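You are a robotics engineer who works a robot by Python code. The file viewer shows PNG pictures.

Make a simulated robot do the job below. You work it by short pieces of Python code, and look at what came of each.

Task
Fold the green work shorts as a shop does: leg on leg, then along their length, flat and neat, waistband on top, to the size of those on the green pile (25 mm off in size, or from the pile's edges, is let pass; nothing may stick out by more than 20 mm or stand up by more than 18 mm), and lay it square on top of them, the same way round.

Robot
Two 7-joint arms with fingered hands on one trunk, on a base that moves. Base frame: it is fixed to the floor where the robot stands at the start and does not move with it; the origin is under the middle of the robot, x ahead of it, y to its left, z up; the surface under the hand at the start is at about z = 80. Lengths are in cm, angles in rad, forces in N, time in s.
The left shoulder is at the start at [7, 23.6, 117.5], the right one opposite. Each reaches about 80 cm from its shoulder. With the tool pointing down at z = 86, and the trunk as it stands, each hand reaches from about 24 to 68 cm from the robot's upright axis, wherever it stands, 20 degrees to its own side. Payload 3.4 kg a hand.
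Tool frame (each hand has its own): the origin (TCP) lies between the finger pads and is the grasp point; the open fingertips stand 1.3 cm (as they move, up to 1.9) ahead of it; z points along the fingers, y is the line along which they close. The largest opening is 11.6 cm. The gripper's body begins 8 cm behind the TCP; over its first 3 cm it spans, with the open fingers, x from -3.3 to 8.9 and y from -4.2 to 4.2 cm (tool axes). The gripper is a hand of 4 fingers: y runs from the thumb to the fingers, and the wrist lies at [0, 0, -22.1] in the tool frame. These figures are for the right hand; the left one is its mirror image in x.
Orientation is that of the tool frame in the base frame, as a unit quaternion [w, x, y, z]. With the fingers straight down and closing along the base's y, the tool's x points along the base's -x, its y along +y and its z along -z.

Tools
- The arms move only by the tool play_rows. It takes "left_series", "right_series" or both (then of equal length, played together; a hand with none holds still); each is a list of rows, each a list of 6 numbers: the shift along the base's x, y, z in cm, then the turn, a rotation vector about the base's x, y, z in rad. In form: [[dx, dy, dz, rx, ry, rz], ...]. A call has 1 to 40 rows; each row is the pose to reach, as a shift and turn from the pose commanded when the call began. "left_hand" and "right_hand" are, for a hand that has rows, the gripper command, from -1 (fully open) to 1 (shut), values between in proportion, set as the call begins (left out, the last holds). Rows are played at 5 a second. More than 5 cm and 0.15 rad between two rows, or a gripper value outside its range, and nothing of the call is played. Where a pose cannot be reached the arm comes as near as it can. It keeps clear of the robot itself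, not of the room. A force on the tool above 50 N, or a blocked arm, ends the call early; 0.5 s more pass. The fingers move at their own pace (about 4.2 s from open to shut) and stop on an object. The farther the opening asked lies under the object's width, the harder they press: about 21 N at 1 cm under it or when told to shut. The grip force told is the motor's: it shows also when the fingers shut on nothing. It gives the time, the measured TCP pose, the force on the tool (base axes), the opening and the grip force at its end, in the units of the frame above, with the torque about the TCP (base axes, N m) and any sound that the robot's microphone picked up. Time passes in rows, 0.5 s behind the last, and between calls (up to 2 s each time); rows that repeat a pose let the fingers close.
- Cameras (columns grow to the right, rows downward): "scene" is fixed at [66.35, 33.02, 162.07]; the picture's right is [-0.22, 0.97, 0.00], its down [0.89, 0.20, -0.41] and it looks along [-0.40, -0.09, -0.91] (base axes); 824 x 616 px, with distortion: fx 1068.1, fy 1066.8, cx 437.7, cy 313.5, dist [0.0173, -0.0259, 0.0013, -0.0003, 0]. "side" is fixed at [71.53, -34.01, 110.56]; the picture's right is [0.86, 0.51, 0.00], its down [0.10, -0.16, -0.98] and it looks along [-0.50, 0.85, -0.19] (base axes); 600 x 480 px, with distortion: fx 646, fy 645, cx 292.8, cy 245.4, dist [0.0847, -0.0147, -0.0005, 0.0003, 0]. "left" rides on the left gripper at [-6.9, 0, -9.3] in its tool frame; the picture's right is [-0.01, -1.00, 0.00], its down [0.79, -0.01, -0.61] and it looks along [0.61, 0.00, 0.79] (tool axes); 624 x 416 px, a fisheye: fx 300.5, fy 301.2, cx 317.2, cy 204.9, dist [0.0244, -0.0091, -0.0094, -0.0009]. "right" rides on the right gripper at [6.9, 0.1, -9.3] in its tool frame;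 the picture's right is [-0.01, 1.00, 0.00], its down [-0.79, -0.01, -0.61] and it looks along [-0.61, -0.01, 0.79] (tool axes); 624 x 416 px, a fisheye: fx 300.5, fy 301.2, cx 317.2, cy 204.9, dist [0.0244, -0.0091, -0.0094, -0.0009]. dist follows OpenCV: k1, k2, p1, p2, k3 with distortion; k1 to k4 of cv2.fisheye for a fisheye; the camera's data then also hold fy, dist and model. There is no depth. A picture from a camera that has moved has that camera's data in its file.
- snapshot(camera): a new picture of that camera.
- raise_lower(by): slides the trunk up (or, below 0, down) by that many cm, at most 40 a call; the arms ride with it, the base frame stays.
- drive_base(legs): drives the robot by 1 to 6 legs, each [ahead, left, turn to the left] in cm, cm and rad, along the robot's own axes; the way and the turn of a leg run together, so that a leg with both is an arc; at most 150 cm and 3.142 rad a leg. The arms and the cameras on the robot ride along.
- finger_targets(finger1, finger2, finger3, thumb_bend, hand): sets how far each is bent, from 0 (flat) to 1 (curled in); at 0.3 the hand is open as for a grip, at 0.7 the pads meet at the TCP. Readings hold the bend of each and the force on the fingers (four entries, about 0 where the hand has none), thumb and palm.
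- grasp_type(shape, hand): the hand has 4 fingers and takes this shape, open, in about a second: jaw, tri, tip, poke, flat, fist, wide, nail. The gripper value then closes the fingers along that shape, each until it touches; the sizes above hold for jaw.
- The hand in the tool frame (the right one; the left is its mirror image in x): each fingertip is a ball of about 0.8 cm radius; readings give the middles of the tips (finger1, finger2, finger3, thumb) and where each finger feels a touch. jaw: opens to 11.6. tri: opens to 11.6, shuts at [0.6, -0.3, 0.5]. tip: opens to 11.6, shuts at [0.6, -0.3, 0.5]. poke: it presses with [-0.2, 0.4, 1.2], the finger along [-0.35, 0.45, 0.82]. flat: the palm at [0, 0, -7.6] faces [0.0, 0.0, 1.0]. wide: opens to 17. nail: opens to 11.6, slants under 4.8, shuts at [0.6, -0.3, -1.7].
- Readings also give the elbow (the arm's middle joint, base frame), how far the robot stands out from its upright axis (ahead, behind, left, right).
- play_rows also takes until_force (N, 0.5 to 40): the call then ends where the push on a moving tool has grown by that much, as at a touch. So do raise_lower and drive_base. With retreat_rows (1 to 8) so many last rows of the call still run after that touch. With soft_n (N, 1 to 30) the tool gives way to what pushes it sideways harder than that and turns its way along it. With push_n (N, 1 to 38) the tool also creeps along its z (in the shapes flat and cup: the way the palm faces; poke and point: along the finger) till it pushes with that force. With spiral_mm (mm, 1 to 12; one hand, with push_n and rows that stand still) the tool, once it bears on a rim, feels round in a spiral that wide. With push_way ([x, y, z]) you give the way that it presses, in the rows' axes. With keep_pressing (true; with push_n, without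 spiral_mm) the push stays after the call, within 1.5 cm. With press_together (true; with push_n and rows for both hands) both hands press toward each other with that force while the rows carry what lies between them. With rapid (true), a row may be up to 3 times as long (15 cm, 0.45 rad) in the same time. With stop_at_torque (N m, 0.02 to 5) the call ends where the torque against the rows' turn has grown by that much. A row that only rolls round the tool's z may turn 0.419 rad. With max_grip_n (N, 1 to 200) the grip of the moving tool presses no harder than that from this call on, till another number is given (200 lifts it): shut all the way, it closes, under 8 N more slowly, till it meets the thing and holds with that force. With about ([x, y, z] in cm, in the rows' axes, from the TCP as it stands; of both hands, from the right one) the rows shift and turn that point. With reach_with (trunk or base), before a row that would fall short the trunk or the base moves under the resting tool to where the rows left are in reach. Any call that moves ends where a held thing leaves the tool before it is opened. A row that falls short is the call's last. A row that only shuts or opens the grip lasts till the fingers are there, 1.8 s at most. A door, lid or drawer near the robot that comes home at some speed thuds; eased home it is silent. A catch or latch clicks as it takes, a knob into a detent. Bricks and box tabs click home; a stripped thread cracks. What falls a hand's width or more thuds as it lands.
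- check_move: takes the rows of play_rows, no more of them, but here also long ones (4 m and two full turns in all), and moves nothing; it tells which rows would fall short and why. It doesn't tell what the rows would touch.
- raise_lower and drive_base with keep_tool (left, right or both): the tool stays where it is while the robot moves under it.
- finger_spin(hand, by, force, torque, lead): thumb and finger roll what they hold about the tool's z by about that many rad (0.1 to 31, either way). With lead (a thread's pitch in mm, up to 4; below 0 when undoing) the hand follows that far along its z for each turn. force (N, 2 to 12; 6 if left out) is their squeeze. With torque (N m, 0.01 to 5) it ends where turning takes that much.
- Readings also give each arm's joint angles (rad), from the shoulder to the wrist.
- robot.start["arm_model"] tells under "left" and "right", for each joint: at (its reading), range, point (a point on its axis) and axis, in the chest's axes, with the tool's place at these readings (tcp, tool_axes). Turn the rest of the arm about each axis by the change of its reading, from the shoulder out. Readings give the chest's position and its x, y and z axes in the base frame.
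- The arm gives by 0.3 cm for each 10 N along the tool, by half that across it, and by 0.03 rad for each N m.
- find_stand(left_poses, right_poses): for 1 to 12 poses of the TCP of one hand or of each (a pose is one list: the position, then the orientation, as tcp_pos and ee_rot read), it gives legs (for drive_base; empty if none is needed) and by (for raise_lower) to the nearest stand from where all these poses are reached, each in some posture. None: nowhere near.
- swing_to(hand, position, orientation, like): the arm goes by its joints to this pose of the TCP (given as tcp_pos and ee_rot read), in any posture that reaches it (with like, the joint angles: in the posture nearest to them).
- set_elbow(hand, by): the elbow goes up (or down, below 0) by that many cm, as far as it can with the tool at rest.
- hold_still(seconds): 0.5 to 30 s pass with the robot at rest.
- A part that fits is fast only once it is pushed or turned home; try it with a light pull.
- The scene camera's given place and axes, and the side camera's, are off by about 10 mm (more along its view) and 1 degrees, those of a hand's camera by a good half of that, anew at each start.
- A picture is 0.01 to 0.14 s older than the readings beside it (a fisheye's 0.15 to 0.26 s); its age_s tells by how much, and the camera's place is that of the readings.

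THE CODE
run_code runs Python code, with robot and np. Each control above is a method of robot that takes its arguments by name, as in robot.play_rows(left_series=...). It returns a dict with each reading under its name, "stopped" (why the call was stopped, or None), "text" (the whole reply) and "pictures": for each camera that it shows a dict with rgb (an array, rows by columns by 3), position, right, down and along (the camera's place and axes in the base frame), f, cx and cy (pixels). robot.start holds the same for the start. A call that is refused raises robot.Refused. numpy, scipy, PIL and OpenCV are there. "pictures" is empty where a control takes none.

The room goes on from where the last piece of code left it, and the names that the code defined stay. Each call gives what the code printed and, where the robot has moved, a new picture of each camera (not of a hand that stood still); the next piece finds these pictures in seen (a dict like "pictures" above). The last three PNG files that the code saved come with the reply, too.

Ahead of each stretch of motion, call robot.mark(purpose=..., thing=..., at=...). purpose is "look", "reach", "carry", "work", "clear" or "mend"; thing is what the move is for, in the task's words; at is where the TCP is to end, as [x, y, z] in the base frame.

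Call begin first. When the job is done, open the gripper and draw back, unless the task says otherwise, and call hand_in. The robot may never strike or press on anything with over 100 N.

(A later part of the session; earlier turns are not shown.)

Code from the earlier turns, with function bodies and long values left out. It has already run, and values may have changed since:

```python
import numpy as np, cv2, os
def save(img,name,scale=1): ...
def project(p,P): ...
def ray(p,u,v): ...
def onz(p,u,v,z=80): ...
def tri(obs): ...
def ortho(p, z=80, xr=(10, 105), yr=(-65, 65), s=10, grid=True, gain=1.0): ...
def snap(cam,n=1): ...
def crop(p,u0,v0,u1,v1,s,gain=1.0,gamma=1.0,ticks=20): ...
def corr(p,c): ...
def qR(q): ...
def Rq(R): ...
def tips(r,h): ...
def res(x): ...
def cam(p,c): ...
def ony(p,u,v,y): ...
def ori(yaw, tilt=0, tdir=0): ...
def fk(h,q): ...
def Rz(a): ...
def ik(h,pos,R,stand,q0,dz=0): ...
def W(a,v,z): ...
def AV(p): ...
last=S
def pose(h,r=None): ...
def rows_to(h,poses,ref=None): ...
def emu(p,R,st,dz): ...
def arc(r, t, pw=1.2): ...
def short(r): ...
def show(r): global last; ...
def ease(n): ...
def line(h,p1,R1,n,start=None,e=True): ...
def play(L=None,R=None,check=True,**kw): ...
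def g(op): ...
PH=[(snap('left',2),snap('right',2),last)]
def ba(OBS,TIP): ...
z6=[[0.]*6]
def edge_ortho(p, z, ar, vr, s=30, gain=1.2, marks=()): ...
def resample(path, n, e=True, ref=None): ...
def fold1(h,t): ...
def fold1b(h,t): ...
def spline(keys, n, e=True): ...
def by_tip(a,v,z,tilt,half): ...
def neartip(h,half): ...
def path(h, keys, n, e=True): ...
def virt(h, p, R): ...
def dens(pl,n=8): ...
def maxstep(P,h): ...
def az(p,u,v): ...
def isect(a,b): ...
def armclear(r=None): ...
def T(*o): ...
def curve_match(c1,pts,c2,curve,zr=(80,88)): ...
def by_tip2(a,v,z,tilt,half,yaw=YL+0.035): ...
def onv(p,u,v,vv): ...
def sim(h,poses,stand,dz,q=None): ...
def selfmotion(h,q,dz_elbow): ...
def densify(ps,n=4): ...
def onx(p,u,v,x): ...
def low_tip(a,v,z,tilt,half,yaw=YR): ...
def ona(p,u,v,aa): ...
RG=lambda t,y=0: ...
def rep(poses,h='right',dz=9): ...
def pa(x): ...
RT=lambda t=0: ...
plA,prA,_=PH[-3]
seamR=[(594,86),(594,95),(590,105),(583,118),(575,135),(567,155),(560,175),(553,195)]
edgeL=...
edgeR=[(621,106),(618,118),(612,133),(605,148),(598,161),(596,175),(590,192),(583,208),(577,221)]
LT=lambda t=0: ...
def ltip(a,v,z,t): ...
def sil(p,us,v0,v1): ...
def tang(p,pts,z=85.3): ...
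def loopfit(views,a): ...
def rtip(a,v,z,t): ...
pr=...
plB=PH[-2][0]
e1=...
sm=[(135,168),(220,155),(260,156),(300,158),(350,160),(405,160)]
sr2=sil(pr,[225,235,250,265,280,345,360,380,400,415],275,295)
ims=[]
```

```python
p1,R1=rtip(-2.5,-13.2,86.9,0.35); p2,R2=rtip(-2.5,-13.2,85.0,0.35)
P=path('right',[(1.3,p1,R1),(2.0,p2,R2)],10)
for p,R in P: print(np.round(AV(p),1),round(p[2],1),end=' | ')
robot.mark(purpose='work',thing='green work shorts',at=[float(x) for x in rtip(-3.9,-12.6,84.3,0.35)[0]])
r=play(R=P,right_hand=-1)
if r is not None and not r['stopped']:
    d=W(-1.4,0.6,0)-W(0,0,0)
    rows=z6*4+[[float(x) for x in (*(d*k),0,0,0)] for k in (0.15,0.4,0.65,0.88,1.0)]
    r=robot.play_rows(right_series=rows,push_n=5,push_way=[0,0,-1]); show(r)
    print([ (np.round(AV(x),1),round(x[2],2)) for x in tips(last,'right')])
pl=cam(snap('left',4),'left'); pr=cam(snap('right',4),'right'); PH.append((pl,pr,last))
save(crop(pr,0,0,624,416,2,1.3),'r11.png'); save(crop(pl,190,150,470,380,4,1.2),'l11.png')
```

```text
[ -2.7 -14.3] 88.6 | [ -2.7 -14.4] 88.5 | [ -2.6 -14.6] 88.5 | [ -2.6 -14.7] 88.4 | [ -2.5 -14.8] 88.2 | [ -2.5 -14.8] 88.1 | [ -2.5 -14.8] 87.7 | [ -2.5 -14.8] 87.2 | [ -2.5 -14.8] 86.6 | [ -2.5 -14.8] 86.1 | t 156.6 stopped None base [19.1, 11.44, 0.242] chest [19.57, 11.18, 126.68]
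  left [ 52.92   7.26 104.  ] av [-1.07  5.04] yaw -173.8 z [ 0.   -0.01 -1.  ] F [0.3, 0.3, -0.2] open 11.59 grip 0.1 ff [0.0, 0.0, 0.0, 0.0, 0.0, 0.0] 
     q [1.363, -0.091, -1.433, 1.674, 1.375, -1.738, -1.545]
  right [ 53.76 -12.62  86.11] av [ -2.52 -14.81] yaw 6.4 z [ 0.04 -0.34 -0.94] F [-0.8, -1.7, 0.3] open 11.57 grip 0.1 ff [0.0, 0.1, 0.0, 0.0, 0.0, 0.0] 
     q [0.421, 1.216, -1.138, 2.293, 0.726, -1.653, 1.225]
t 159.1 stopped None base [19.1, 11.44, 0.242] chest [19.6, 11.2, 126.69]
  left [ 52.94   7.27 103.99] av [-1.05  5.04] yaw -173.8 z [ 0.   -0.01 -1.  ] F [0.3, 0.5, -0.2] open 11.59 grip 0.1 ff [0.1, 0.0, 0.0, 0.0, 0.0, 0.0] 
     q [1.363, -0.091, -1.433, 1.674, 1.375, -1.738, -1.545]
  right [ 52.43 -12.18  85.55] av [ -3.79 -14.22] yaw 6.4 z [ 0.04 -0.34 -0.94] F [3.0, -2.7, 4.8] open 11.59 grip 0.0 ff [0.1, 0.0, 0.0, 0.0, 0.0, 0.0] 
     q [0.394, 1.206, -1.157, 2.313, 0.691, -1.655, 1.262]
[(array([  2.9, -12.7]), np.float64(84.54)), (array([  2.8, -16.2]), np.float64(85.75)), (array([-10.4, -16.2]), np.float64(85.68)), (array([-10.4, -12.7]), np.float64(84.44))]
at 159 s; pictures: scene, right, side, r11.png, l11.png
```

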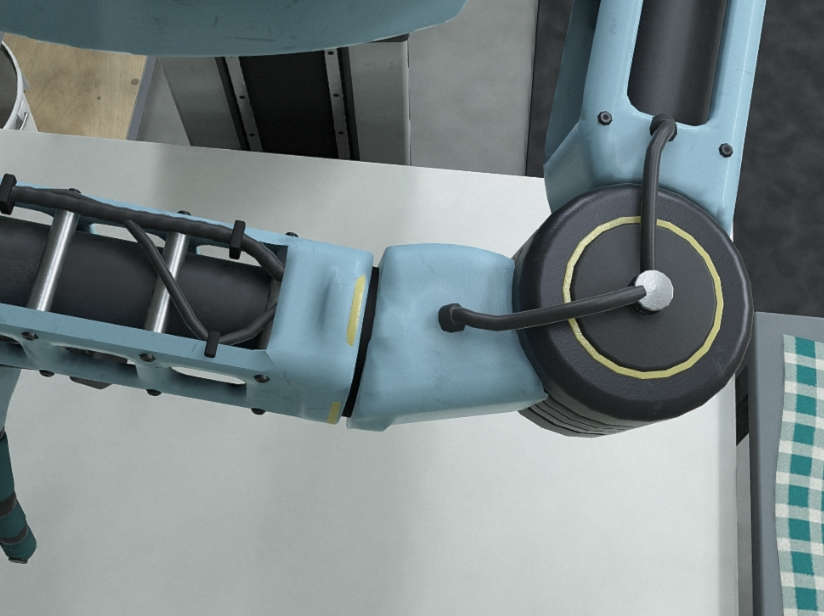

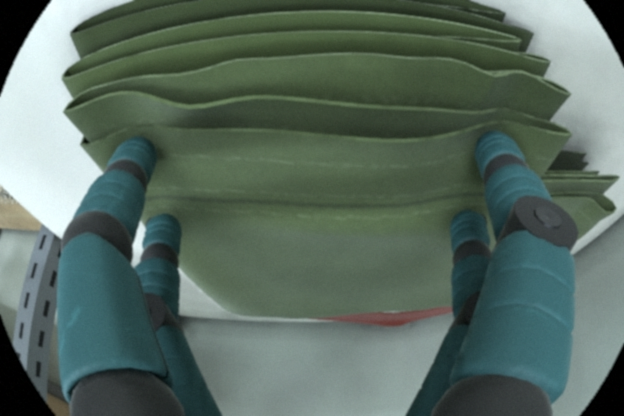

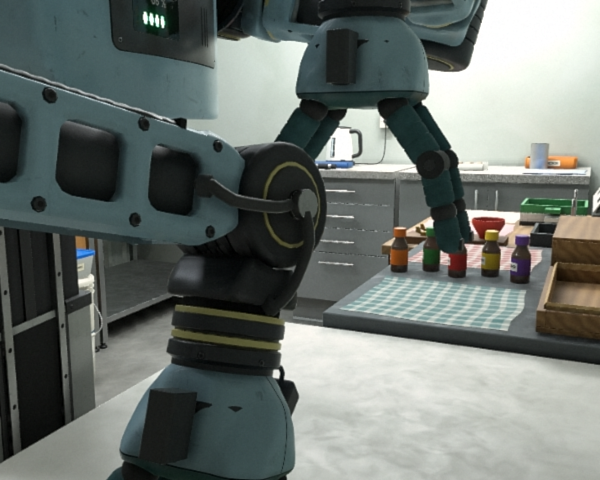

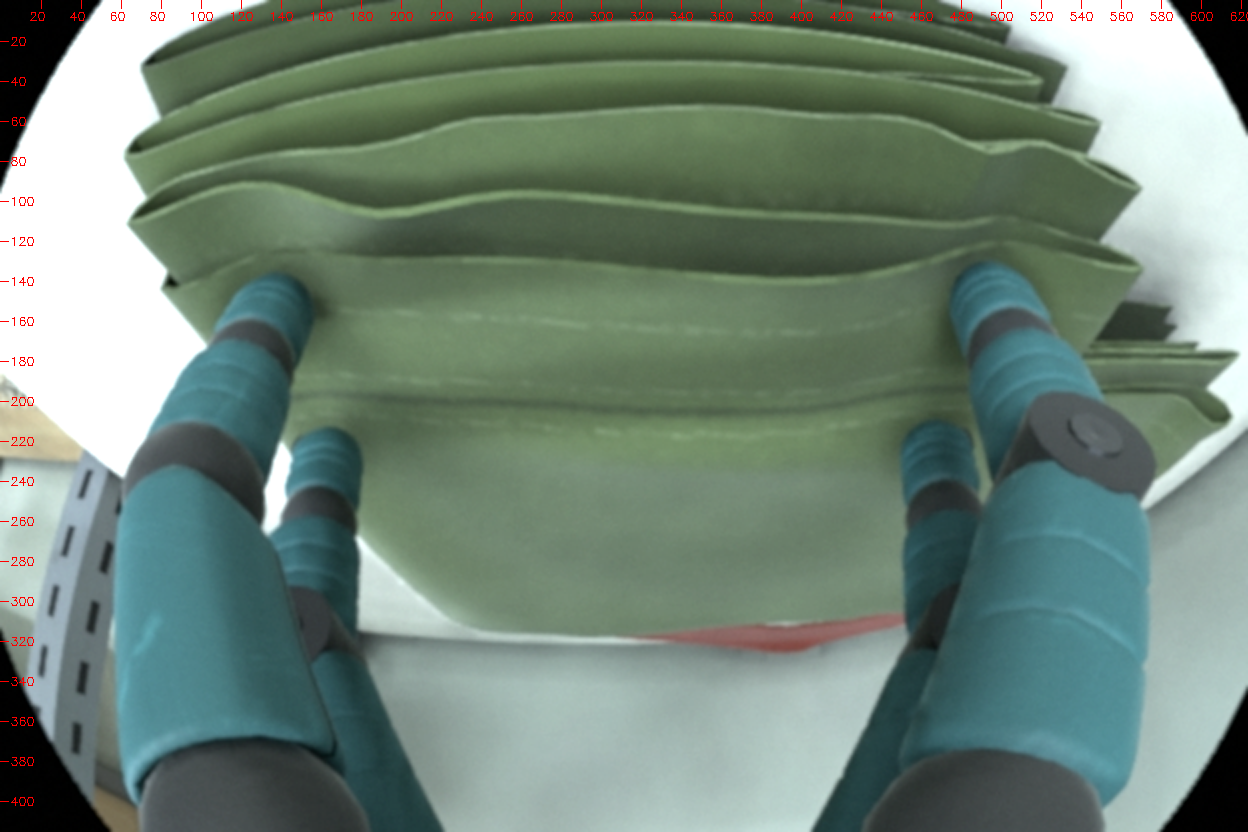

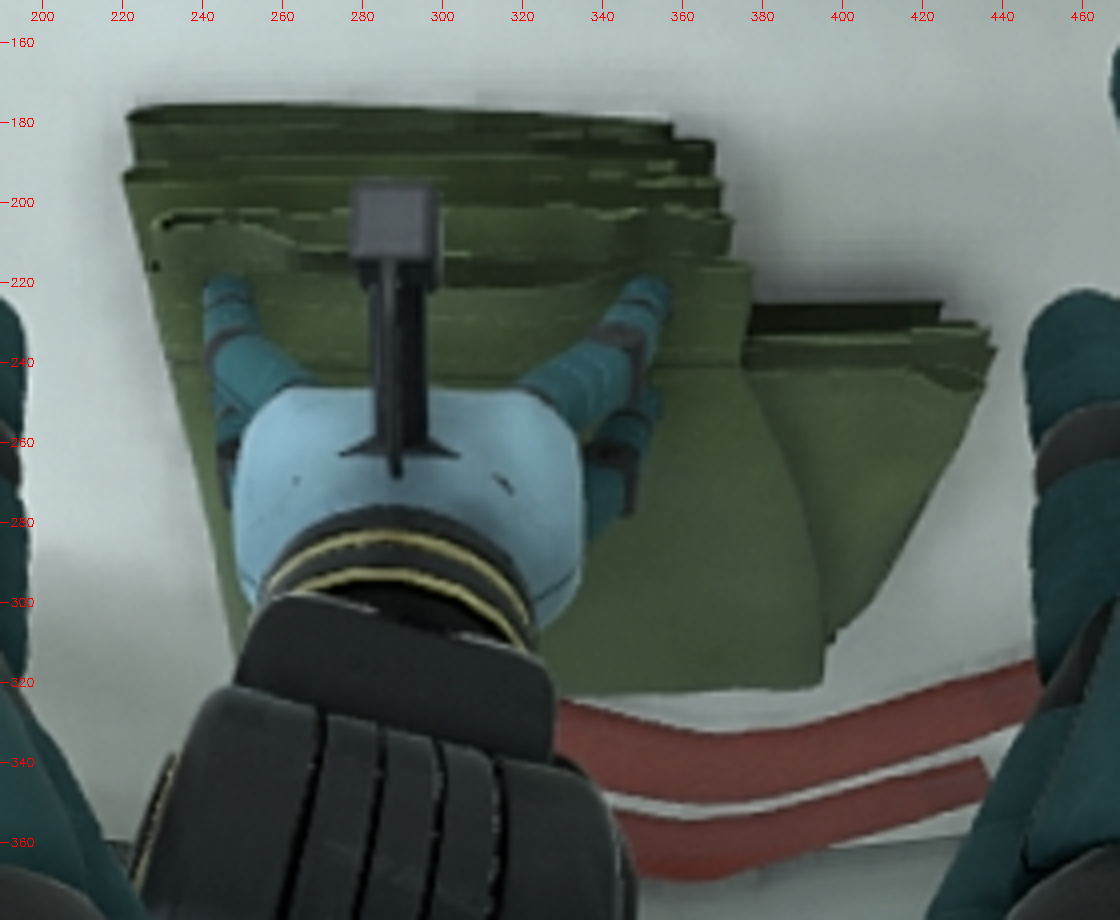

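```python
for n,a,b in [('top far corner',(570,133),(377.3,216)),('lower far corner',(569.5,93),(373,204)),('pile far corner',(549,60),(370,195)),('near corner 2',(63.5,111),(227.5,206)),('near corner 1',(80,143),(226,216.5)),('pile near corner',(62,76),(220.5,193.5)),('upper hem',(614.5,208),(435.5,245.5)),('lower hem',(618,176),(437.5,231.7))]:
    print(n,[np.round(x,2) for x in T((pr,*a),(pl,*b))])
for u,v in [(235,311),(250,315),(280,317),(310,318),(340,316),(370,312),(400,310),(440,308)]:
    print((u,v),np.round(onv(pr,u,v,-35.5),2))
save(crop(pl,215,185,445,260,6,1.6),'l12.png')
```

```text
top far corner [array([  6.15, -11.33,  84.73]), array([0.07, 0.07])]
lower far corner [array([ 5.55, -9.91, 84.11]), array([0.06, 0.06])]
pile far corner [array([ 5.36, -9.6 , 82.55]), array([0., 0.])]
near corner 2 [array([-12.38,  -9.67,  84.79]), array([0.16, 0.16])]
near corner 1 [array([-12.97, -11.49,  84.6 ]), array([0.14, 0.14])]
pile near corner [array([-13.78,  -9.24,  82.75]), array([0.18, 0.18])]
upper hem [array([ 15.09, -16.39,  85.23]), array([0.06, 0.06])]
lower hem [array([ 15.62, -15.27,  83.57]), array([0.02, 0.02])]
(235, 311) [-12.64 -35.5   85.3 ]
(250, 315) [-11.01 -35.5   85.65]
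(280, 317) [ -7.91 -35.5   85.77]
(310, 318) [ -4.89 -35.5   85.85]
(340, 316) [ -1.9 -35.5  85.7]
(370, 312) [  1.14 -35.5   85.4 ]
(400, 310) [  4.27 -35.5   85.38]
(440, 308) [  8.66 -35.5   85.54]
at 159 s; pictures: l12.png
```

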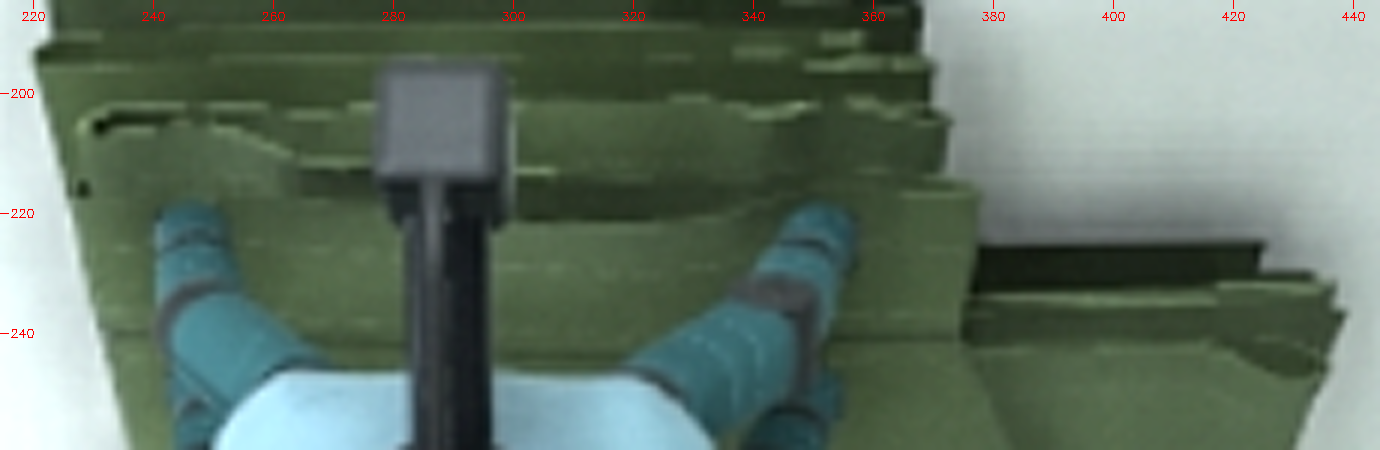

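```python
def edge_row(p,u,v0,v1):
    col=p['rgb'][v0:v1,u-3:u+4].astype(float).mean((1,2)); d=-np.diff(col); k=d.argmax()
    w=d[max(k-2,0):k+3].clip(0); return v0+0.5+(np.arange(max(k-2,0),max(k-2,0)+len(w))@w)/w.sum()
for name,p,us,rng in [('PH32 r',PH[32][1],(220,250,280,310),(355,375)),('PH34 r',PH[34][1],(215,240,265,285),(298,315)),('now r',pr,(190,205,220,250,280),(312,328)),('left',PH[33][0],(215,235,255,275,295),(355,372)),('PH29 left',PH[29][0],(310,330,350),(358,372))]:
    out=[]
    for u in us:
        v=edge_row(p,u,*rng); out.append((round(v,1),*np.round(AV(onz(p,u,v,79.9)),1)))
    print(name,[tuple(map(float,o)) for o in out])
# sock tip
print(T((PH[32][1],261,264),(PH[34][1],285.5,297)),T((PH[32][1],261,264),(PH[33][0],283.5,327.5)),T((PH[32][1],261,264),(PH[29][1],141,110)))
```

```text
PH32 r [(361.6, -18.7, -69.4), (363.8, -14.1, -69.4), (365.1, -9.8, -69.4), (365.3, -5.5, -69.4)]
PH34 r [(305.0, -26.7, -69.9), (306.2, -20.7, -69.7), (307.0, -15.0, -69.6), (307.4, -10.7, -69.7)]
now r [(316.0, -33.6, -69.8), (317.2, -29.8, -69.6), (318.3, -26.2, -69.6), (320.1, -19.4, -69.8), (321.1, -12.8, -69.8)]
left [(359.4, -31.4, -69.4), (361.2, -25.3, -69.3), (362.7, -19.4, -69.3), (363.8, -13.7, -69.4), (364.5, -8.0, -69.4)]
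PH29 left [(364.7, -3.8, -69.4), (360.5, 1.7, -66.3), (364.4, 7.4, -69.6)]
(array([ -7.24, -41.29,  85.15]), array([0.19, 0.19])) (array([ -9.  , -47.11,  80.05]), array([0.08, 0.08])) (array([ -8.77, -46.63,  80.5 ]), array([0.05, 0.05]))
at 159 s; pictures: none, as the robot has not moved
```

```python
r=robot.play_rows(right_series=z6*5,push_n=14,push_way=[0,0,-1]); show(r)
p0,R0=pose('right')
robot.mark(purpose='work',thing='green work shorts',at=[float(x) for x in W(12.6,-19.3,84.4)])
P=line('right',p0+np.array([0,0,3.4]),R0,3)
r=play(R=P)
plC=cam(snap('left',3),'left'); prC=cam(snap('right',3),'right'); PH.append((plC,prC,last))
keys=[(1.0,W(4.5,-17,90.0),RT(0.17)),(2.0,W(12.0,-19.2,89.0),RT(0.02)),(2.5,W(12.6,-19.3,87.6),RT(0))]
P=path('right',keys,15); print(maxstep(P,'right'))
r=play(R=P,right_hand=g(1.8))
pl=cam(snap('left',4),'left'); pr=cam(snap('right',4),'right'); PH.append((pl,pr,last))
print([ (np.round(AV(x),1),round(x[2],2)) for x in tips(last,'right')])
save(crop(prC,0,0,624,416,2,1.3),'r13.png'); save(crop(pl,190,150,470,380,4,1.2),'l13.png'); save(crop(pr,0,0,624,416,2,1.3),'r14.png')
```

```text
t 160.6 stopped None base [19.1, 11.44, 0.242] chest [19.52, 11.27, 126.7]
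  left [ 52.89   7.31 103.99] av [-1.09  5.09] yaw -173.8 z [ 0.   -0.01 -1.  ] F [0.2, 0.6, -0.3] open 11.59 grip 0.1 ff [0.1, 0.0, 0.0, 0.0, 0.1, 0.1] 
     q [1.363, -0.091, -1.433, 1.672, 1.375, -1.738, -1.545]
  right [ 52.4  -12.15  85.42] av [ -3.82 -14.19] yaw 6.3 z [ 0.04 -0.34 -0.94] F [3.3, -2.8, 13.7] open 11.59 grip 0.0 ff [0.0, 0.1, 0.1, 0.0, 0.1, 0.0] 
     q [0.391, 1.206, -1.157, 2.306, 0.693, -1.648, 1.258]
   left_mean force [0.27, 0.38, -0.23]
   right_mean force [3.61, -2.67, 9.06]
t 161.7 stopped None base [19.09, 11.44, 0.242] chest [19.58, 11.18, 126.68]
  left [ 52.94   7.26 104.  ] av [-1.05  5.03] yaw -173.8 z [ 0.   -0.01 -1.  ] F [1.0, 0.1, 1.2] open 11.59 grip 0.1 ff [0.0, 0.0, 0.1, 0.0, 0.0, 0.1] 
     q [1.363, -0.091, -1.433, 1.672, 1.377, -1.738, -1.545]
  right [ 52.35 -12.28  88.43] av [ -3.88 -14.31] yaw 6.4 z [ 0.04 -0.34 -0.94] F [-0.5, -1.5, -1.1] open 11.59 grip 0.1 ff [0.0, 0.0, 0.1, 0.0, 0.0, 0.1] 
     q [0.419, 1.253, -1.112, 2.393, 0.759, -1.705, 1.265]
(np.float64(2.0198008097088898), 0.03748188685732877)
t 165.1 stopped None base [19.1, 11.44, 0.242] chest [19.63, 11.16, 126.68]
  left [ 52.92   7.25 104.  ] av [-1.07  5.03] yaw -173.8 z [ 0.   -0.01 -1.  ] F [1.0, -0.1, 0.9] open 11.59 grip 0.0 ff [0.0, 0.0, 0.1, 0.1, 0.1, 0.1] 
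     q [1.363, -0.089, -1.433, 1.676, 1.377, -1.738, -1.543]
  right [ 69.28 -15.24  87.56] av [ 12.6 -19.2] yaw 7.0 z [-0.  0. -1.] F [0.5, -0.4, 0.1] open 1.93 grip 0.0 ff [0.0, 0.0, 0.0, 0.1, 0.0, 0.1] 
     q [0.557, 1.22, -0.895, 1.763, 1.211, -1.337, 0.593]
[(array([ 14.3, -17.2]), np.float64(87.23)), (array([ 14.3, -21.1]), np.float64(87.16)), (array([ 11. , -21.2]), np.float64(87.08)), (array([ 10.9, -17.5]), np.float64(87.16))]
at 165 s; pictures: scene, right, side, r13.png, l13.png, r14.png
```

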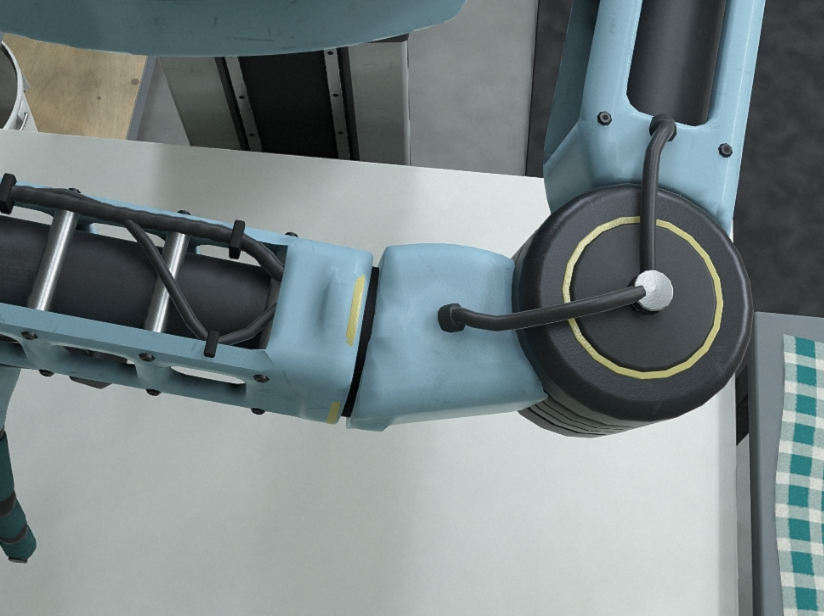

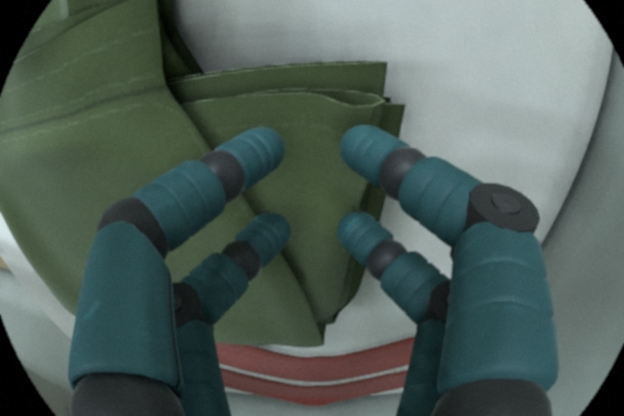

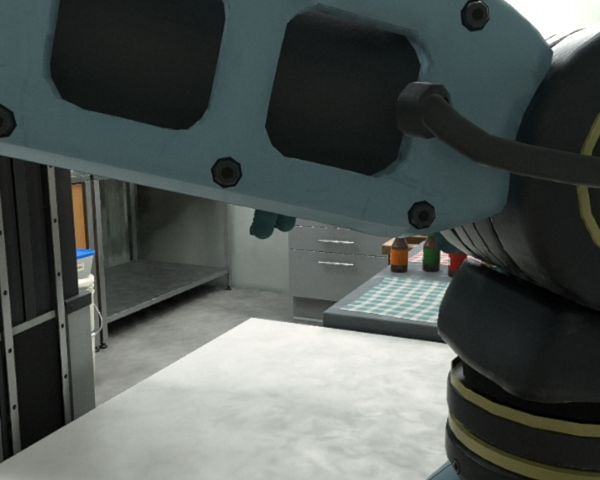

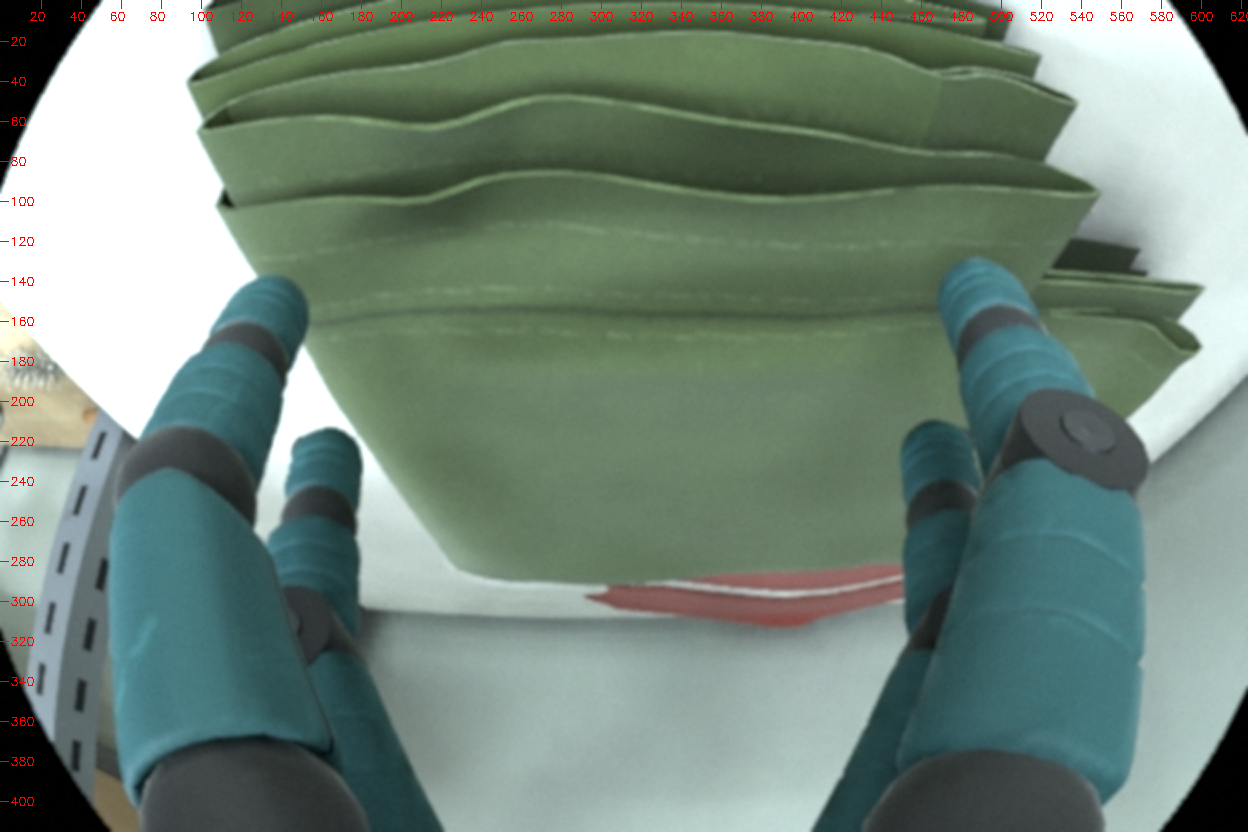

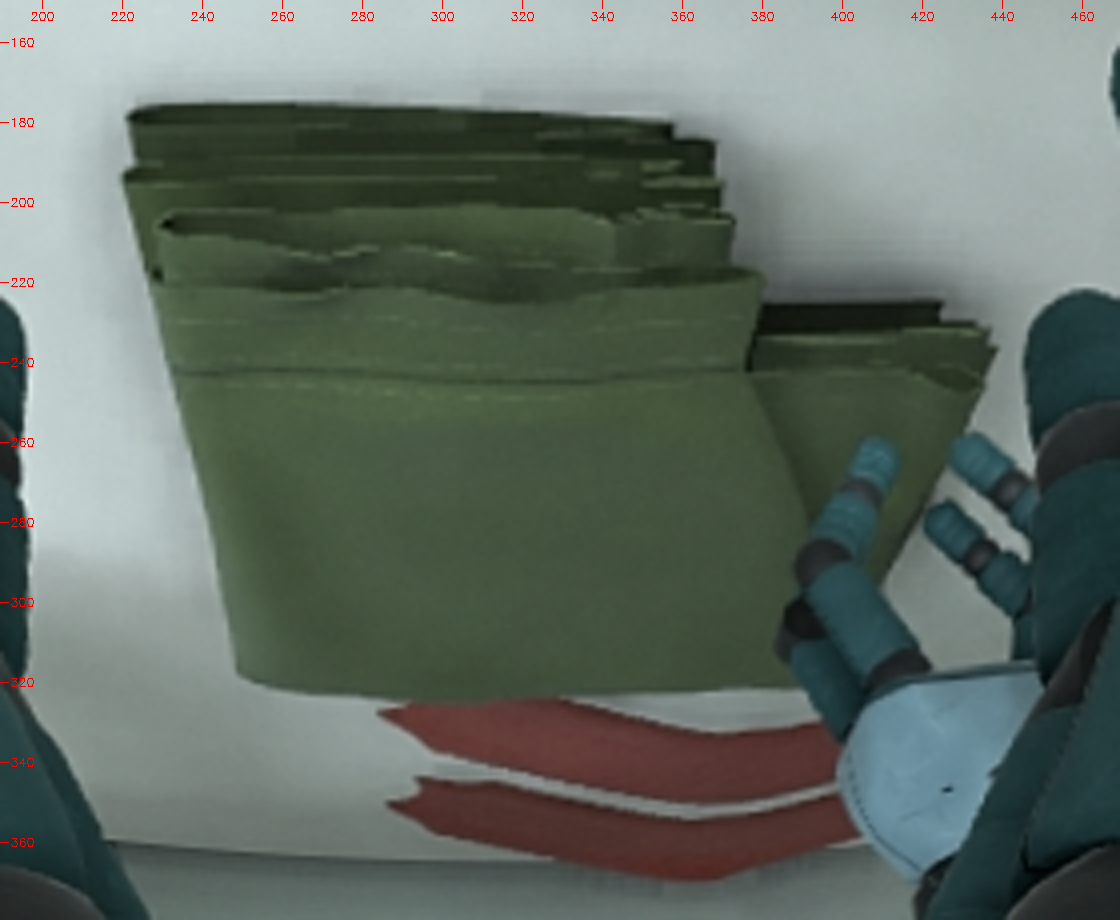

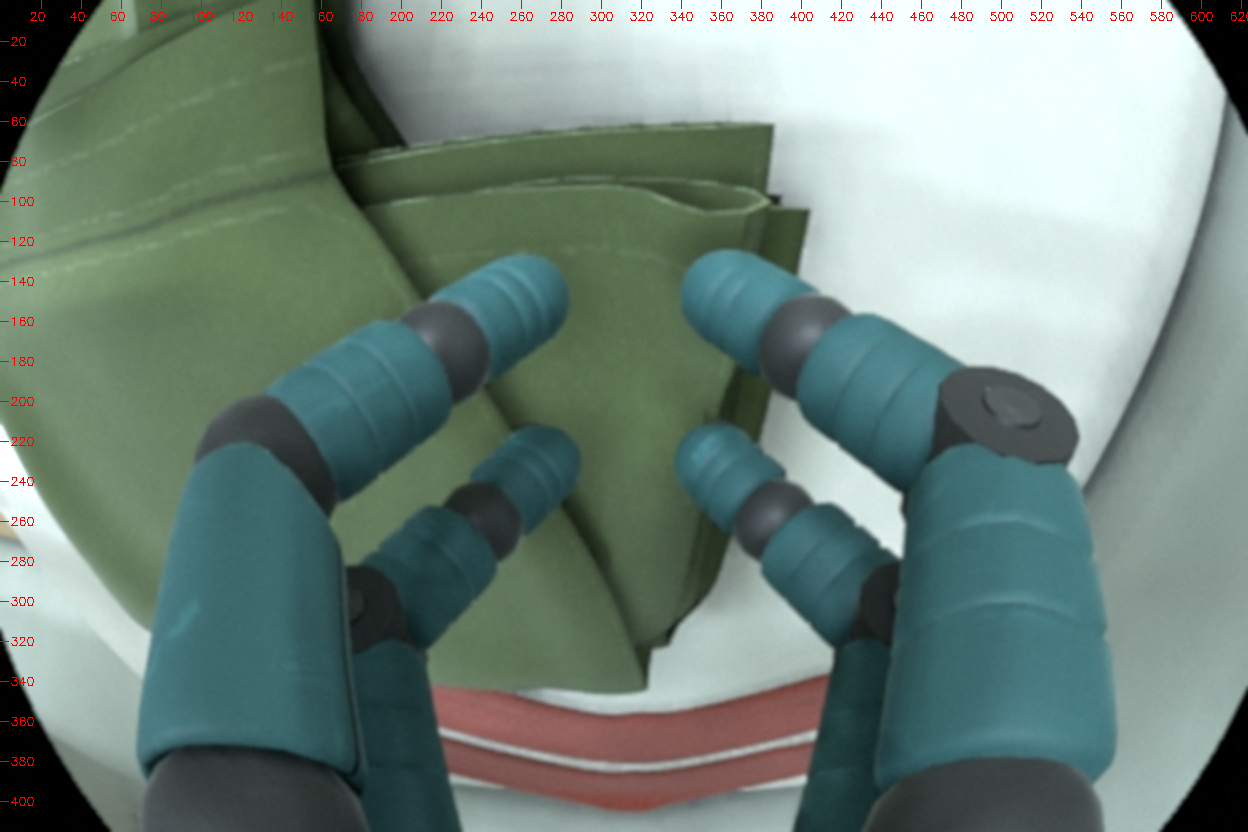

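```python
for n,a,b in [('top far corner',(549,95),(381,219)),('lower far corner',(538,50),(373.5,204.5)),('near corner 2',(98,64),(229,206)),('near corner 1',(107.5,102),(227,218.5)),('pile near corner',(93,40),(220.5,193.5))]:
    print(n,[np.round(x,2) for x in T((prC,*a),(pl,*b))])
print('upper hem',[np.round(x,2) for x in T((pr,385,100),(prC,599.5,173),(pl,435.5,245.5))])
print('lower hem',[np.round(x,2) for x in T((pr,386,61.5),(prC,601.5,143),(pl,437.5,231.7))])
print('pile hem',[np.round(x,2) for x in T((pr,404,104),(pl,438.7,236.3))])
hemR=[(185,102),(220,97),(260,93),(300,92),(320,94),(335,101),(352,106),(370,105),(385,100)]
hemC=[(524,156),(545,157),(565,158),(575,160),(583,167),(590,174),(596,175),(599.5,173)]
print(np.round(curve_match(pr,hemR,prC,hemC),2))
for u,v in [(228,284),(245,288),(270,290),(300,292),(330,290),(360,287),(400,285),(440,282)]:
    print((u,v),np.round(onv(prC,u,v,-35.3),2))
save(edge_ortho(pr,84.3,(0,20),(-38,-8),34,1.4),'o15.png')
```

```text
top far corner [array([  6.61, -11.57,  85.02]), array([0.06, 0.06])]
lower far corner [array([ 5.6 , -9.92, 84.17]), array([0.03, 0.03])]
near corner 2 [array([-12.24,  -9.66,  84.91]), array([0.23, 0.23])]
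near corner 1 [array([-12.85, -11.63,  84.92]), array([0.19, 0.19])]
pile near corner [array([-13.9 ,  -9.34,  82.67]), array([0.22, 0.22])]
upper hem [array([ 15.24, -16.5 ,  85.23]), array([0.09, 0.12, 0.16])]
lower hem [array([ 15.59, -15.24,  83.67]), array([0.01, 0.06, 0.06])]
pile hem [array([ 17.02, -17.69,  81.99]), array([0.06, 0.06])]
[[  7.36 -16.32  85.15   8.28]
 [  8.68 -16.44  84.5    0.19]
 [ 10.4  -16.39  84.5    0.3 ]
 [ 12.02 -16.42  84.45   0.15]
 [ 12.83 -16.54  84.4    0.1 ]
 [ 13.46 -16.97  84.     0.15]
 [ 14.15 -17.07  84.35   0.07]
 [ 14.71 -16.63  85.5    0.18]
 [ 15.3  -16.45  85.35   1.7 ]]
(228, 284) [-13.65 -35.3   85.34]
(245, 288) [-11.74 -35.3   85.72]
(270, 290) [ -9.06 -35.3   85.88]
(300, 292) [ -5.96 -35.3   86.07]
(330, 290) [ -2.9  -35.3   85.89]
(360, 287) [  0.18 -35.3   85.66]
(400, 285) [  4.42 -35.3   85.65]
(440, 282) [  8.94 -35.3   85.63]
at 165 s; pictures: o15.png
```

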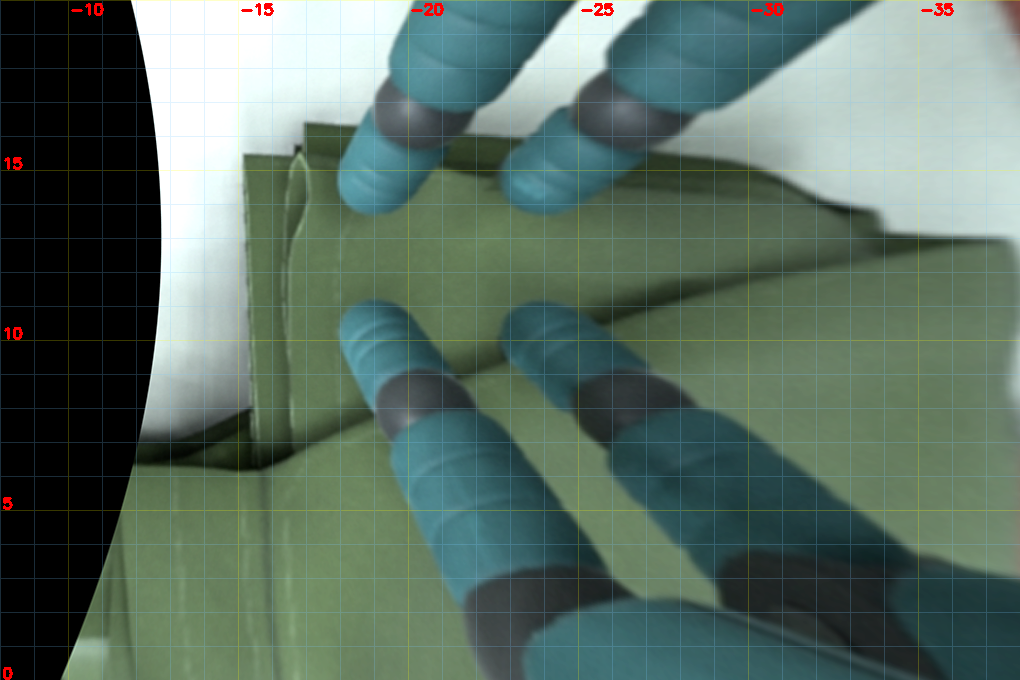

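```python
r=play(R=line('right',W(12.6,-19.4,84.8),RT(),4))
if r is not None and not r['stopped']:
    r=robot.play_rows(right_series=z6*7,push_n=13); show(r)
    keys=[(0.55,W(12.2,-19.8,88.2),RT()),(1.3,W(3.5,-27,90.0),RT()),(2.1,W(-5.3,-33.9,89.0),RT()),(2.4,W(-5.7,-34.2,88.5),RT())]
    PR=path('right',keys,14)
    PL=line('left',W(-2,0.5,84),LT(0.55),14)
    print(maxstep(PR,'right'),maxstep(PL,'left'))
    robot.mark(purpose='work',thing='green work shorts',at=[float(x) for x in W(-5.7,-34.2,85.2)])
    r=play(L=PL,R=PR)
    pl=cam(snap('left',5),'left'); pr=cam(snap('right',4),'right'); PH.append((pl,pr,last))
    print(np.round(AV(pl['position']),1),pl['position'][2],armclear())
    save(crop(pl,160,210,470,340,4,1.4,ticks=10),'l16.png')
```

```text
t 166.3 stopped None base [19.1, 11.44, 0.242] chest [19.61, 11.19, 126.69]
  left [ 52.92   7.28 104.01] av [-1.07  5.06] yaw -173.8 z [ 0.   -0.01 -1.  ] F [0.7, 0.1, 1.0] open 11.59 grip 0.0 ff [0.0, 0.0, 0.0, 0.0, 0.0, 0.0] 
     q [1.363, -0.089, -1.433, 1.676, 1.375, -1.738, -1.543]
  right [ 69.28 -15.45  84.95] av [ 12.57 -19.4 ] yaw 6.5 z [-0.  0. -1.] F [0.3, 0.4, 2.6] open 1.93 grip 0.1 ff [0.1, 0.0, 0.0, 0.0, 0.0, 0.0] 
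     q [0.527, 1.182, -0.913, 1.702, 1.18, -1.286, 0.579]
t 168.4 stopped None base [19.1, 11.44, 0.242] chest [19.47, 11.26, 126.68]
  left [ 52.87   7.3  104.01] av [-1.11  5.08] yaw -173.8 z [ 0.   -0.01 -1.  ] F [0.8, -0.1, 0.8] open 11.59 grip 0.2 ff [0.0, 0.1, 0.0, 0.0, 0.0, 0.0] 
     q [1.363, -0.091, -1.433, 1.67, 1.375, -1.738, -1.546]
  right [ 69.3  -15.43  84.84] av [ 12.6  -19.39] yaw 6.3 z [-0.  0. -1.] F [0.2, -0.5, 11.5] open 2.0 grip 0.0 ff [0.0, 0.1, 0.0, 0.0, 0.0, 0.0] 
     q [0.527, 1.176, -0.913, 1.691, 1.178, -1.285, 0.574]
   left_mean force [0.91, -0.16, 0.77]
   right_mean force [-0.06, -0.71, 10.94]
(np.float64(4.066738555752273), 0.0017175814532448598) (np.float64(2.186484496458854), 0.057932234944733624)
t 172.0 stopped None base [19.1, 11.44, 0.242] chest [19.53, 11.13, 126.68]
  left [52.53  2.63 84.03] av [-1.99  0.48] yaw -173.4 z [ 0.06 -0.51 -0.86] F [0.3, -2.2, 1.1] open 11.59 grip 0.0 ff [0.1, 0.1, 0.0, 0.0, 0.1, 0.0] 
     q [0.881, 0.147, -1.651, 1.597, 0.991, -0.897, -1.787]
  right [ 52.85 -32.3   87.99] av [ -5.68 -34.25] yaw 6.9 z [ 0. -0. -1.] F [0.2, -0.7, -0.4] open 1.82 grip 0.1 ff [0.0, 0.0, 0.0, 0.1, 0.0, 0.0] 
     q [0.293, 2.011, -1.257, 2.066, 1.58, -0.572, 0.267]
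[-2.1 11.5] 88.04636519362361 7.701731439921087
at 172 s; pictures: scene, right, left, side, l16.png
```

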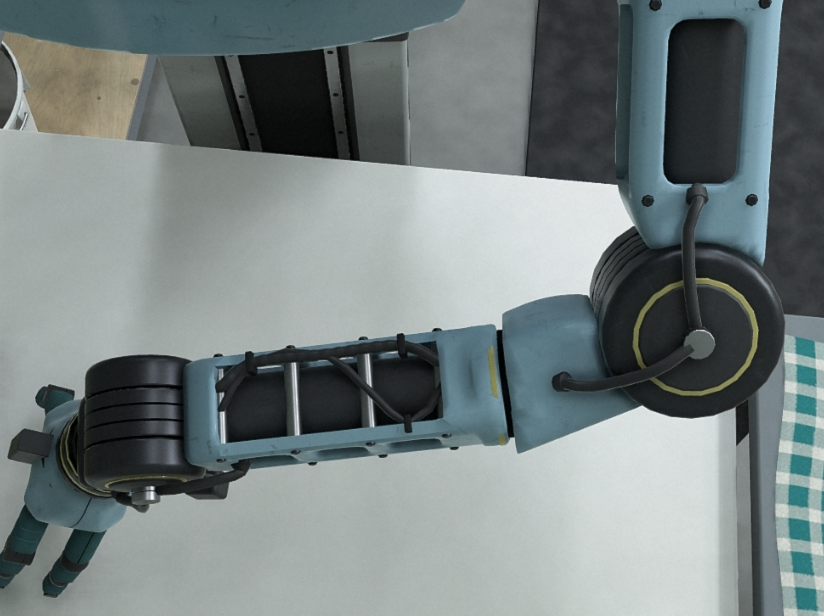

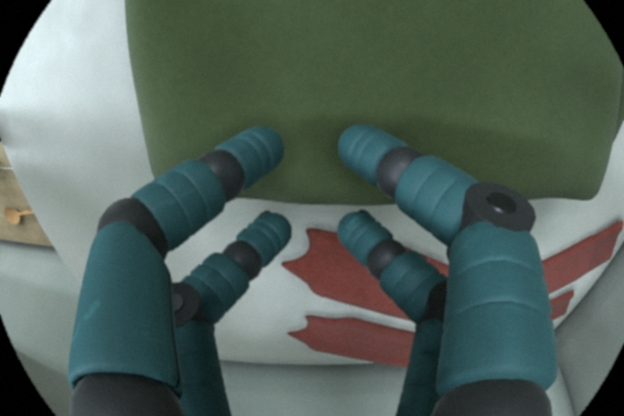

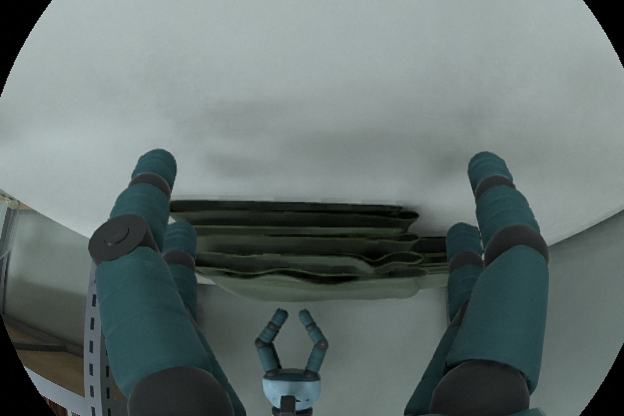

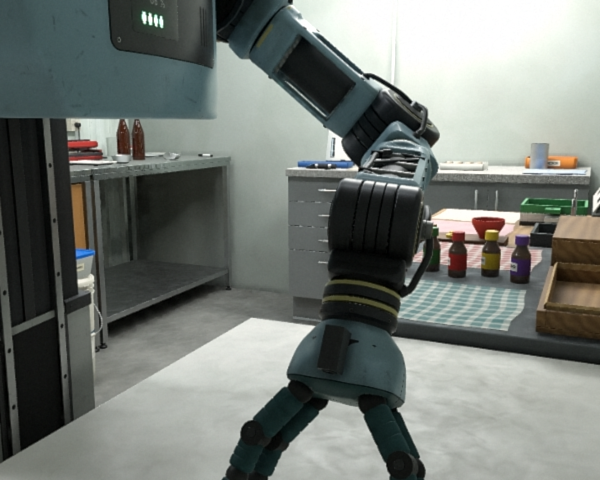

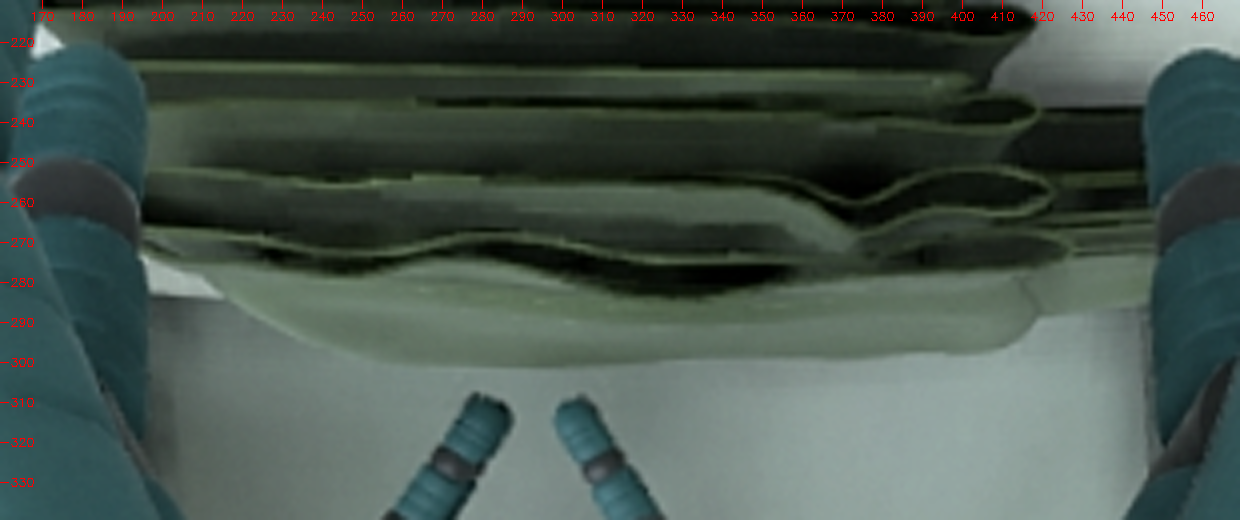

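```python
tp=tips(last,'right'); print([(np.round(AV(x),1),round(x[2],2)) for x in tp]); 
bot=tp-np.array([0,0,0.8]); print(np.round(project(pl,bot),1))
def prof(p,us,v0,v1,vv=-35):
    out=[]
    for u in us:
        col=p['rgb'][v0:v1,u-1:u+2].astype(float).mean(1); s=col[:,2]-col[:,1]*0.5
        d=np.diff(s); k=d.argmax(); lo=max(k-2,0); w=d[lo:k+3].clip(0); v=v0+0.5+(np.arange(lo,lo+len(w))@w)/w.sum()
        x=onv(p,u,v,vv); out.append((round(float(x[0]),1),round(float(x[2]),2),round(float(v),1)))
    return out
print(prof(pl,range(240,415,10),292,305))
print('waist top edge',[np.round(onv(pl,u,v,-11.8),2) for u,v in [(200,268),(225,275),(248,278),(262,275),(280,273.5),(310,280),(332,284),(355,280),(390,277),(427,272)]])
print('pile top edge',[np.round(onv(pl,u,v,-9.5),2) for u,v in [(200,235),(260,235.5),(300,237),(360,238.5),(400,241.5)]])
print('pile top item lower edge',[np.round(onv(pl,u,v,-9.3),2) for u,v in [(200,226),(260,227),(300,227),(360,228)]])
print('L4',[np.round(onv(pl,u,v,-9.8),2) for u,v in [(200,252),(260,254),(300,254),(340,254)]])
print('seam',[np.round(onv(pl,u,v,-15.7),2) for u,v in [(240,280),(300,287),(335,290)]])
save(np.clip(cv2.resize(pl['rgb'][190:315,160:470][::-1,::-1].astype(float)*1.7,None,fx=4,fy=6,interpolation=cv2.INTER_CUBIC),0,255).astype(np.uint8),'l17.png')
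```

```text
[(array([ -4. , -32.4]), np.float64(87.54)), (array([ -3.9, -36.1]), np.float64(87.5)), (array([ -7.3, -36.2]), np.float64(87.52)), (array([ -7.4, -32.4]), np.float64(87.64))]
[[304.6 308.8]
 [306.1 309.2]
 [284.3 308.9]
 [281.  308.9]]
[(-14.2, 84.86, 295.0), (-12.6, 85.22, 297.8), (-11.0, 85.58, 300.6), (-9.4, 85.58, 301.0), (-7.9, 85.57, 301.2), (-6.3, 85.61, 301.7), (-4.8, 85.58, 301.6), (-3.3, 85.49, 301.2), (-1.8, 85.37, 300.5), (-0.2, 85.22, 299.5), (1.3, 85.2, 299.2), (2.8, 85.2, 299.1), (4.4, 85.26, 299.2), (5.9, 85.36, 299.6), (7.5, 85.29, 298.8), (9.1, 85.2, 297.9), (10.7, 85.36, 298.4), (12.4, 85.2, 296.9)]
waist top edge [array([-11.73, -11.8 ,  84.44]), array([ -9.5 , -11.8 ,  84.91]), array([ -7.58, -11.8 ,  85.07]), array([ -6.47, -11.8 ,  84.79]), array([ -5.04, -11.8 ,  84.64]), array([ -2.69, -11.8 ,  85.12]), array([ -0.99, -11.8 ,  85.43]), array([  0.8 , -11.8 ,  85.14]), array([  3.6 , -11.8 ,  84.97]), array([  6.75, -11.8 ,  84.69])]
pile top edge [array([-11.07,  -9.5 ,  82.27]), array([-6.34, -9.5 , 82.21]), array([-3.39, -9.5 , 82.29]), array([ 0.97, -9.5 , 82.4 ]), array([ 3.97, -9.5 , 82.67])]
pile top item lower edge [array([-11.07,  -9.3 ,  81.61]), array([-6.34, -9.3 , 81.62]), array([-3.39, -9.3 , 81.59]), array([ 0.98, -9.3 , 81.67])]
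L4 [array([-11.03,  -9.8 ,  83.53]), array([-6.32, -9.8 , 83.53]), array([-3.38, -9.8 , 83.48]), array([-0.49, -9.8 , 83.48])]
seam [array([ -9.26, -15.7 ,  84.79]), array([ -3.69, -15.7 ,  85.28]), array([ -0.55, -15.7 ,  85.54])]
at 172 s; pictures: l17.png
```

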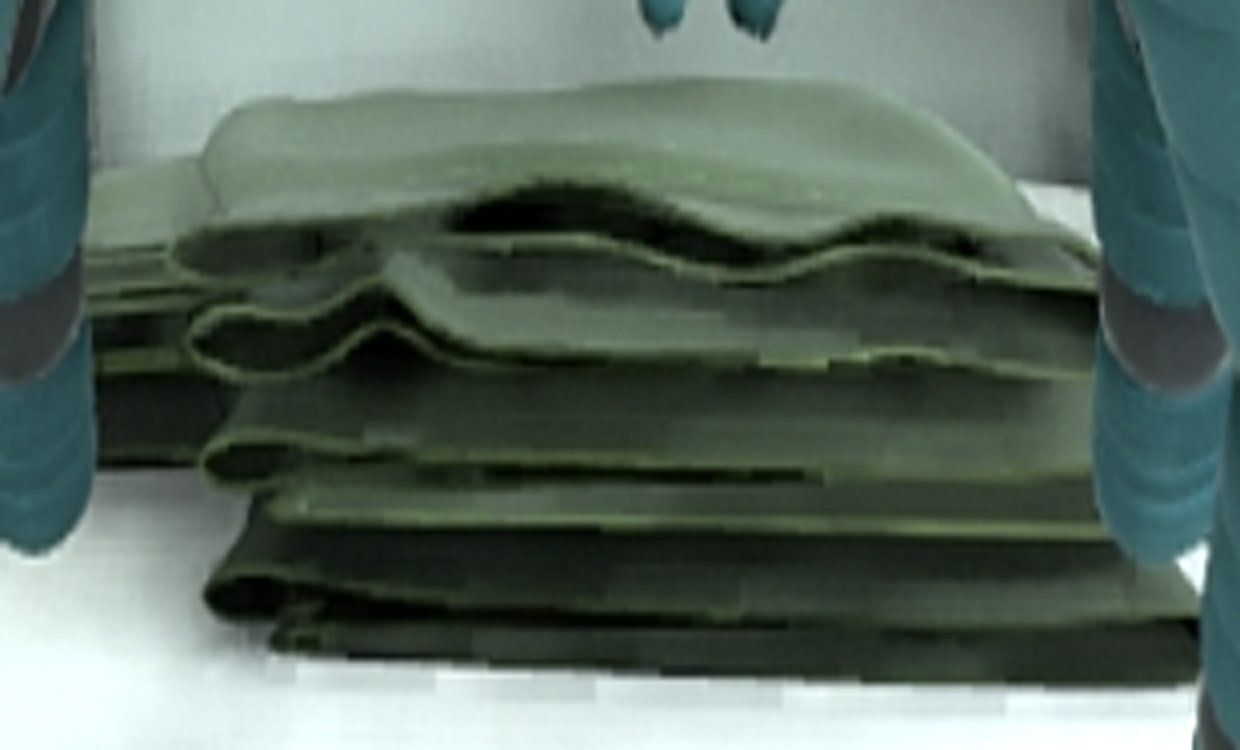

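```python
r=play(R=line('right',W(-5.6,-34.2,85.4),RT(),5))
if r is not None and not r['stopped']:
    r=robot.play_rows(right_series=z6*14,push_n=13,right_hand=-1); show(r)
    print([ (np.round(AV(x),1),round(x[2],2)) for x in tips(last,'right')])
pl=cam(snap('left',5),'left'); pr=cam(snap('right',4),'right'); PH.append((pl,pr,last))
def lowview(p): return np.clip(cv2.resize(p['rgb'][215:315,180:460][::-1,::-1].astype(float)*1.7,None,fx=4,fy=5,interpolation=cv2.INTER_CUBIC),0,255).astype(np.uint8)
save(np.vstack([lowview(PH[-2][0]),lowview(pl)]),'l18.png')
```

```text
t 173.5 stopped None base [19.1, 11.44, 0.242] chest [19.46, 11.19, 126.69]
  left [52.49  2.66 84.03] av [-2.02  0.52] yaw -173.4 z [ 0.06 -0.51 -0.86] F [0.2, -2.2, 0.8] open 11.59 grip 0.0 ff [0.0, 0.0, 0.1, 0.1, 0.0, 0.0] 
     q [0.881, 0.147, -1.651, 1.595, 0.991, -0.897, -1.787]
  right [ 52.9  -32.29  85.59] av [ -5.63 -34.25] yaw 6.3 z [-0. -0. -1.] F [0.2, -1.5, 5.0] open 1.84 grip 0.1 ff [0.1, 0.0, 0.1, 0.0, 0.0, 0.1] 
     q [0.267, 1.93, -1.264, 2.007, 1.518, -0.555, 0.316]
t 177.4 stopped None base [19.1, 11.44, 0.242] chest [19.47, 11.27, 126.68]
  left [52.51  2.67 84.03] av [-2.    0.52] yaw -173.4 z [ 0.06 -0.51 -0.86] F [0.3, -2.4, 1.1] open 11.59 grip 0.1 ff [0.0, 0.1, 0.0, 0.0, 0.0, 0.0] 
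     q [0.881, 0.145, -1.651, 1.593, 0.991, -0.899, -1.787]
  right [ 53.09 -32.23  84.97] av [ -5.44 -34.21] yaw 6.3 z [ 0.01  0.   -1.  ] F [3.7, -1.9, 12.4] open 11.59 grip 0.0 ff [0.0, 0.0, 0.0, 0.1, 0.0, 0.0] 
     q [0.262, 1.911, -1.271, 1.991, 1.503, -0.531, 0.325]
   left_mean force [0.27, -2.17, 0.94]
   right_mean force [2.04, -1.5, 11.5]
[(array([  1.1, -32.4]), np.float64(84.58)), (array([  1. , -36.2]), np.float64(84.56)), (array([-11.9, -36. ]), np.float64(84.33)), (array([-11.9, -32.4]), np.float64(84.39))]
at 177 s; pictures: scene, right, side, l18.png
```

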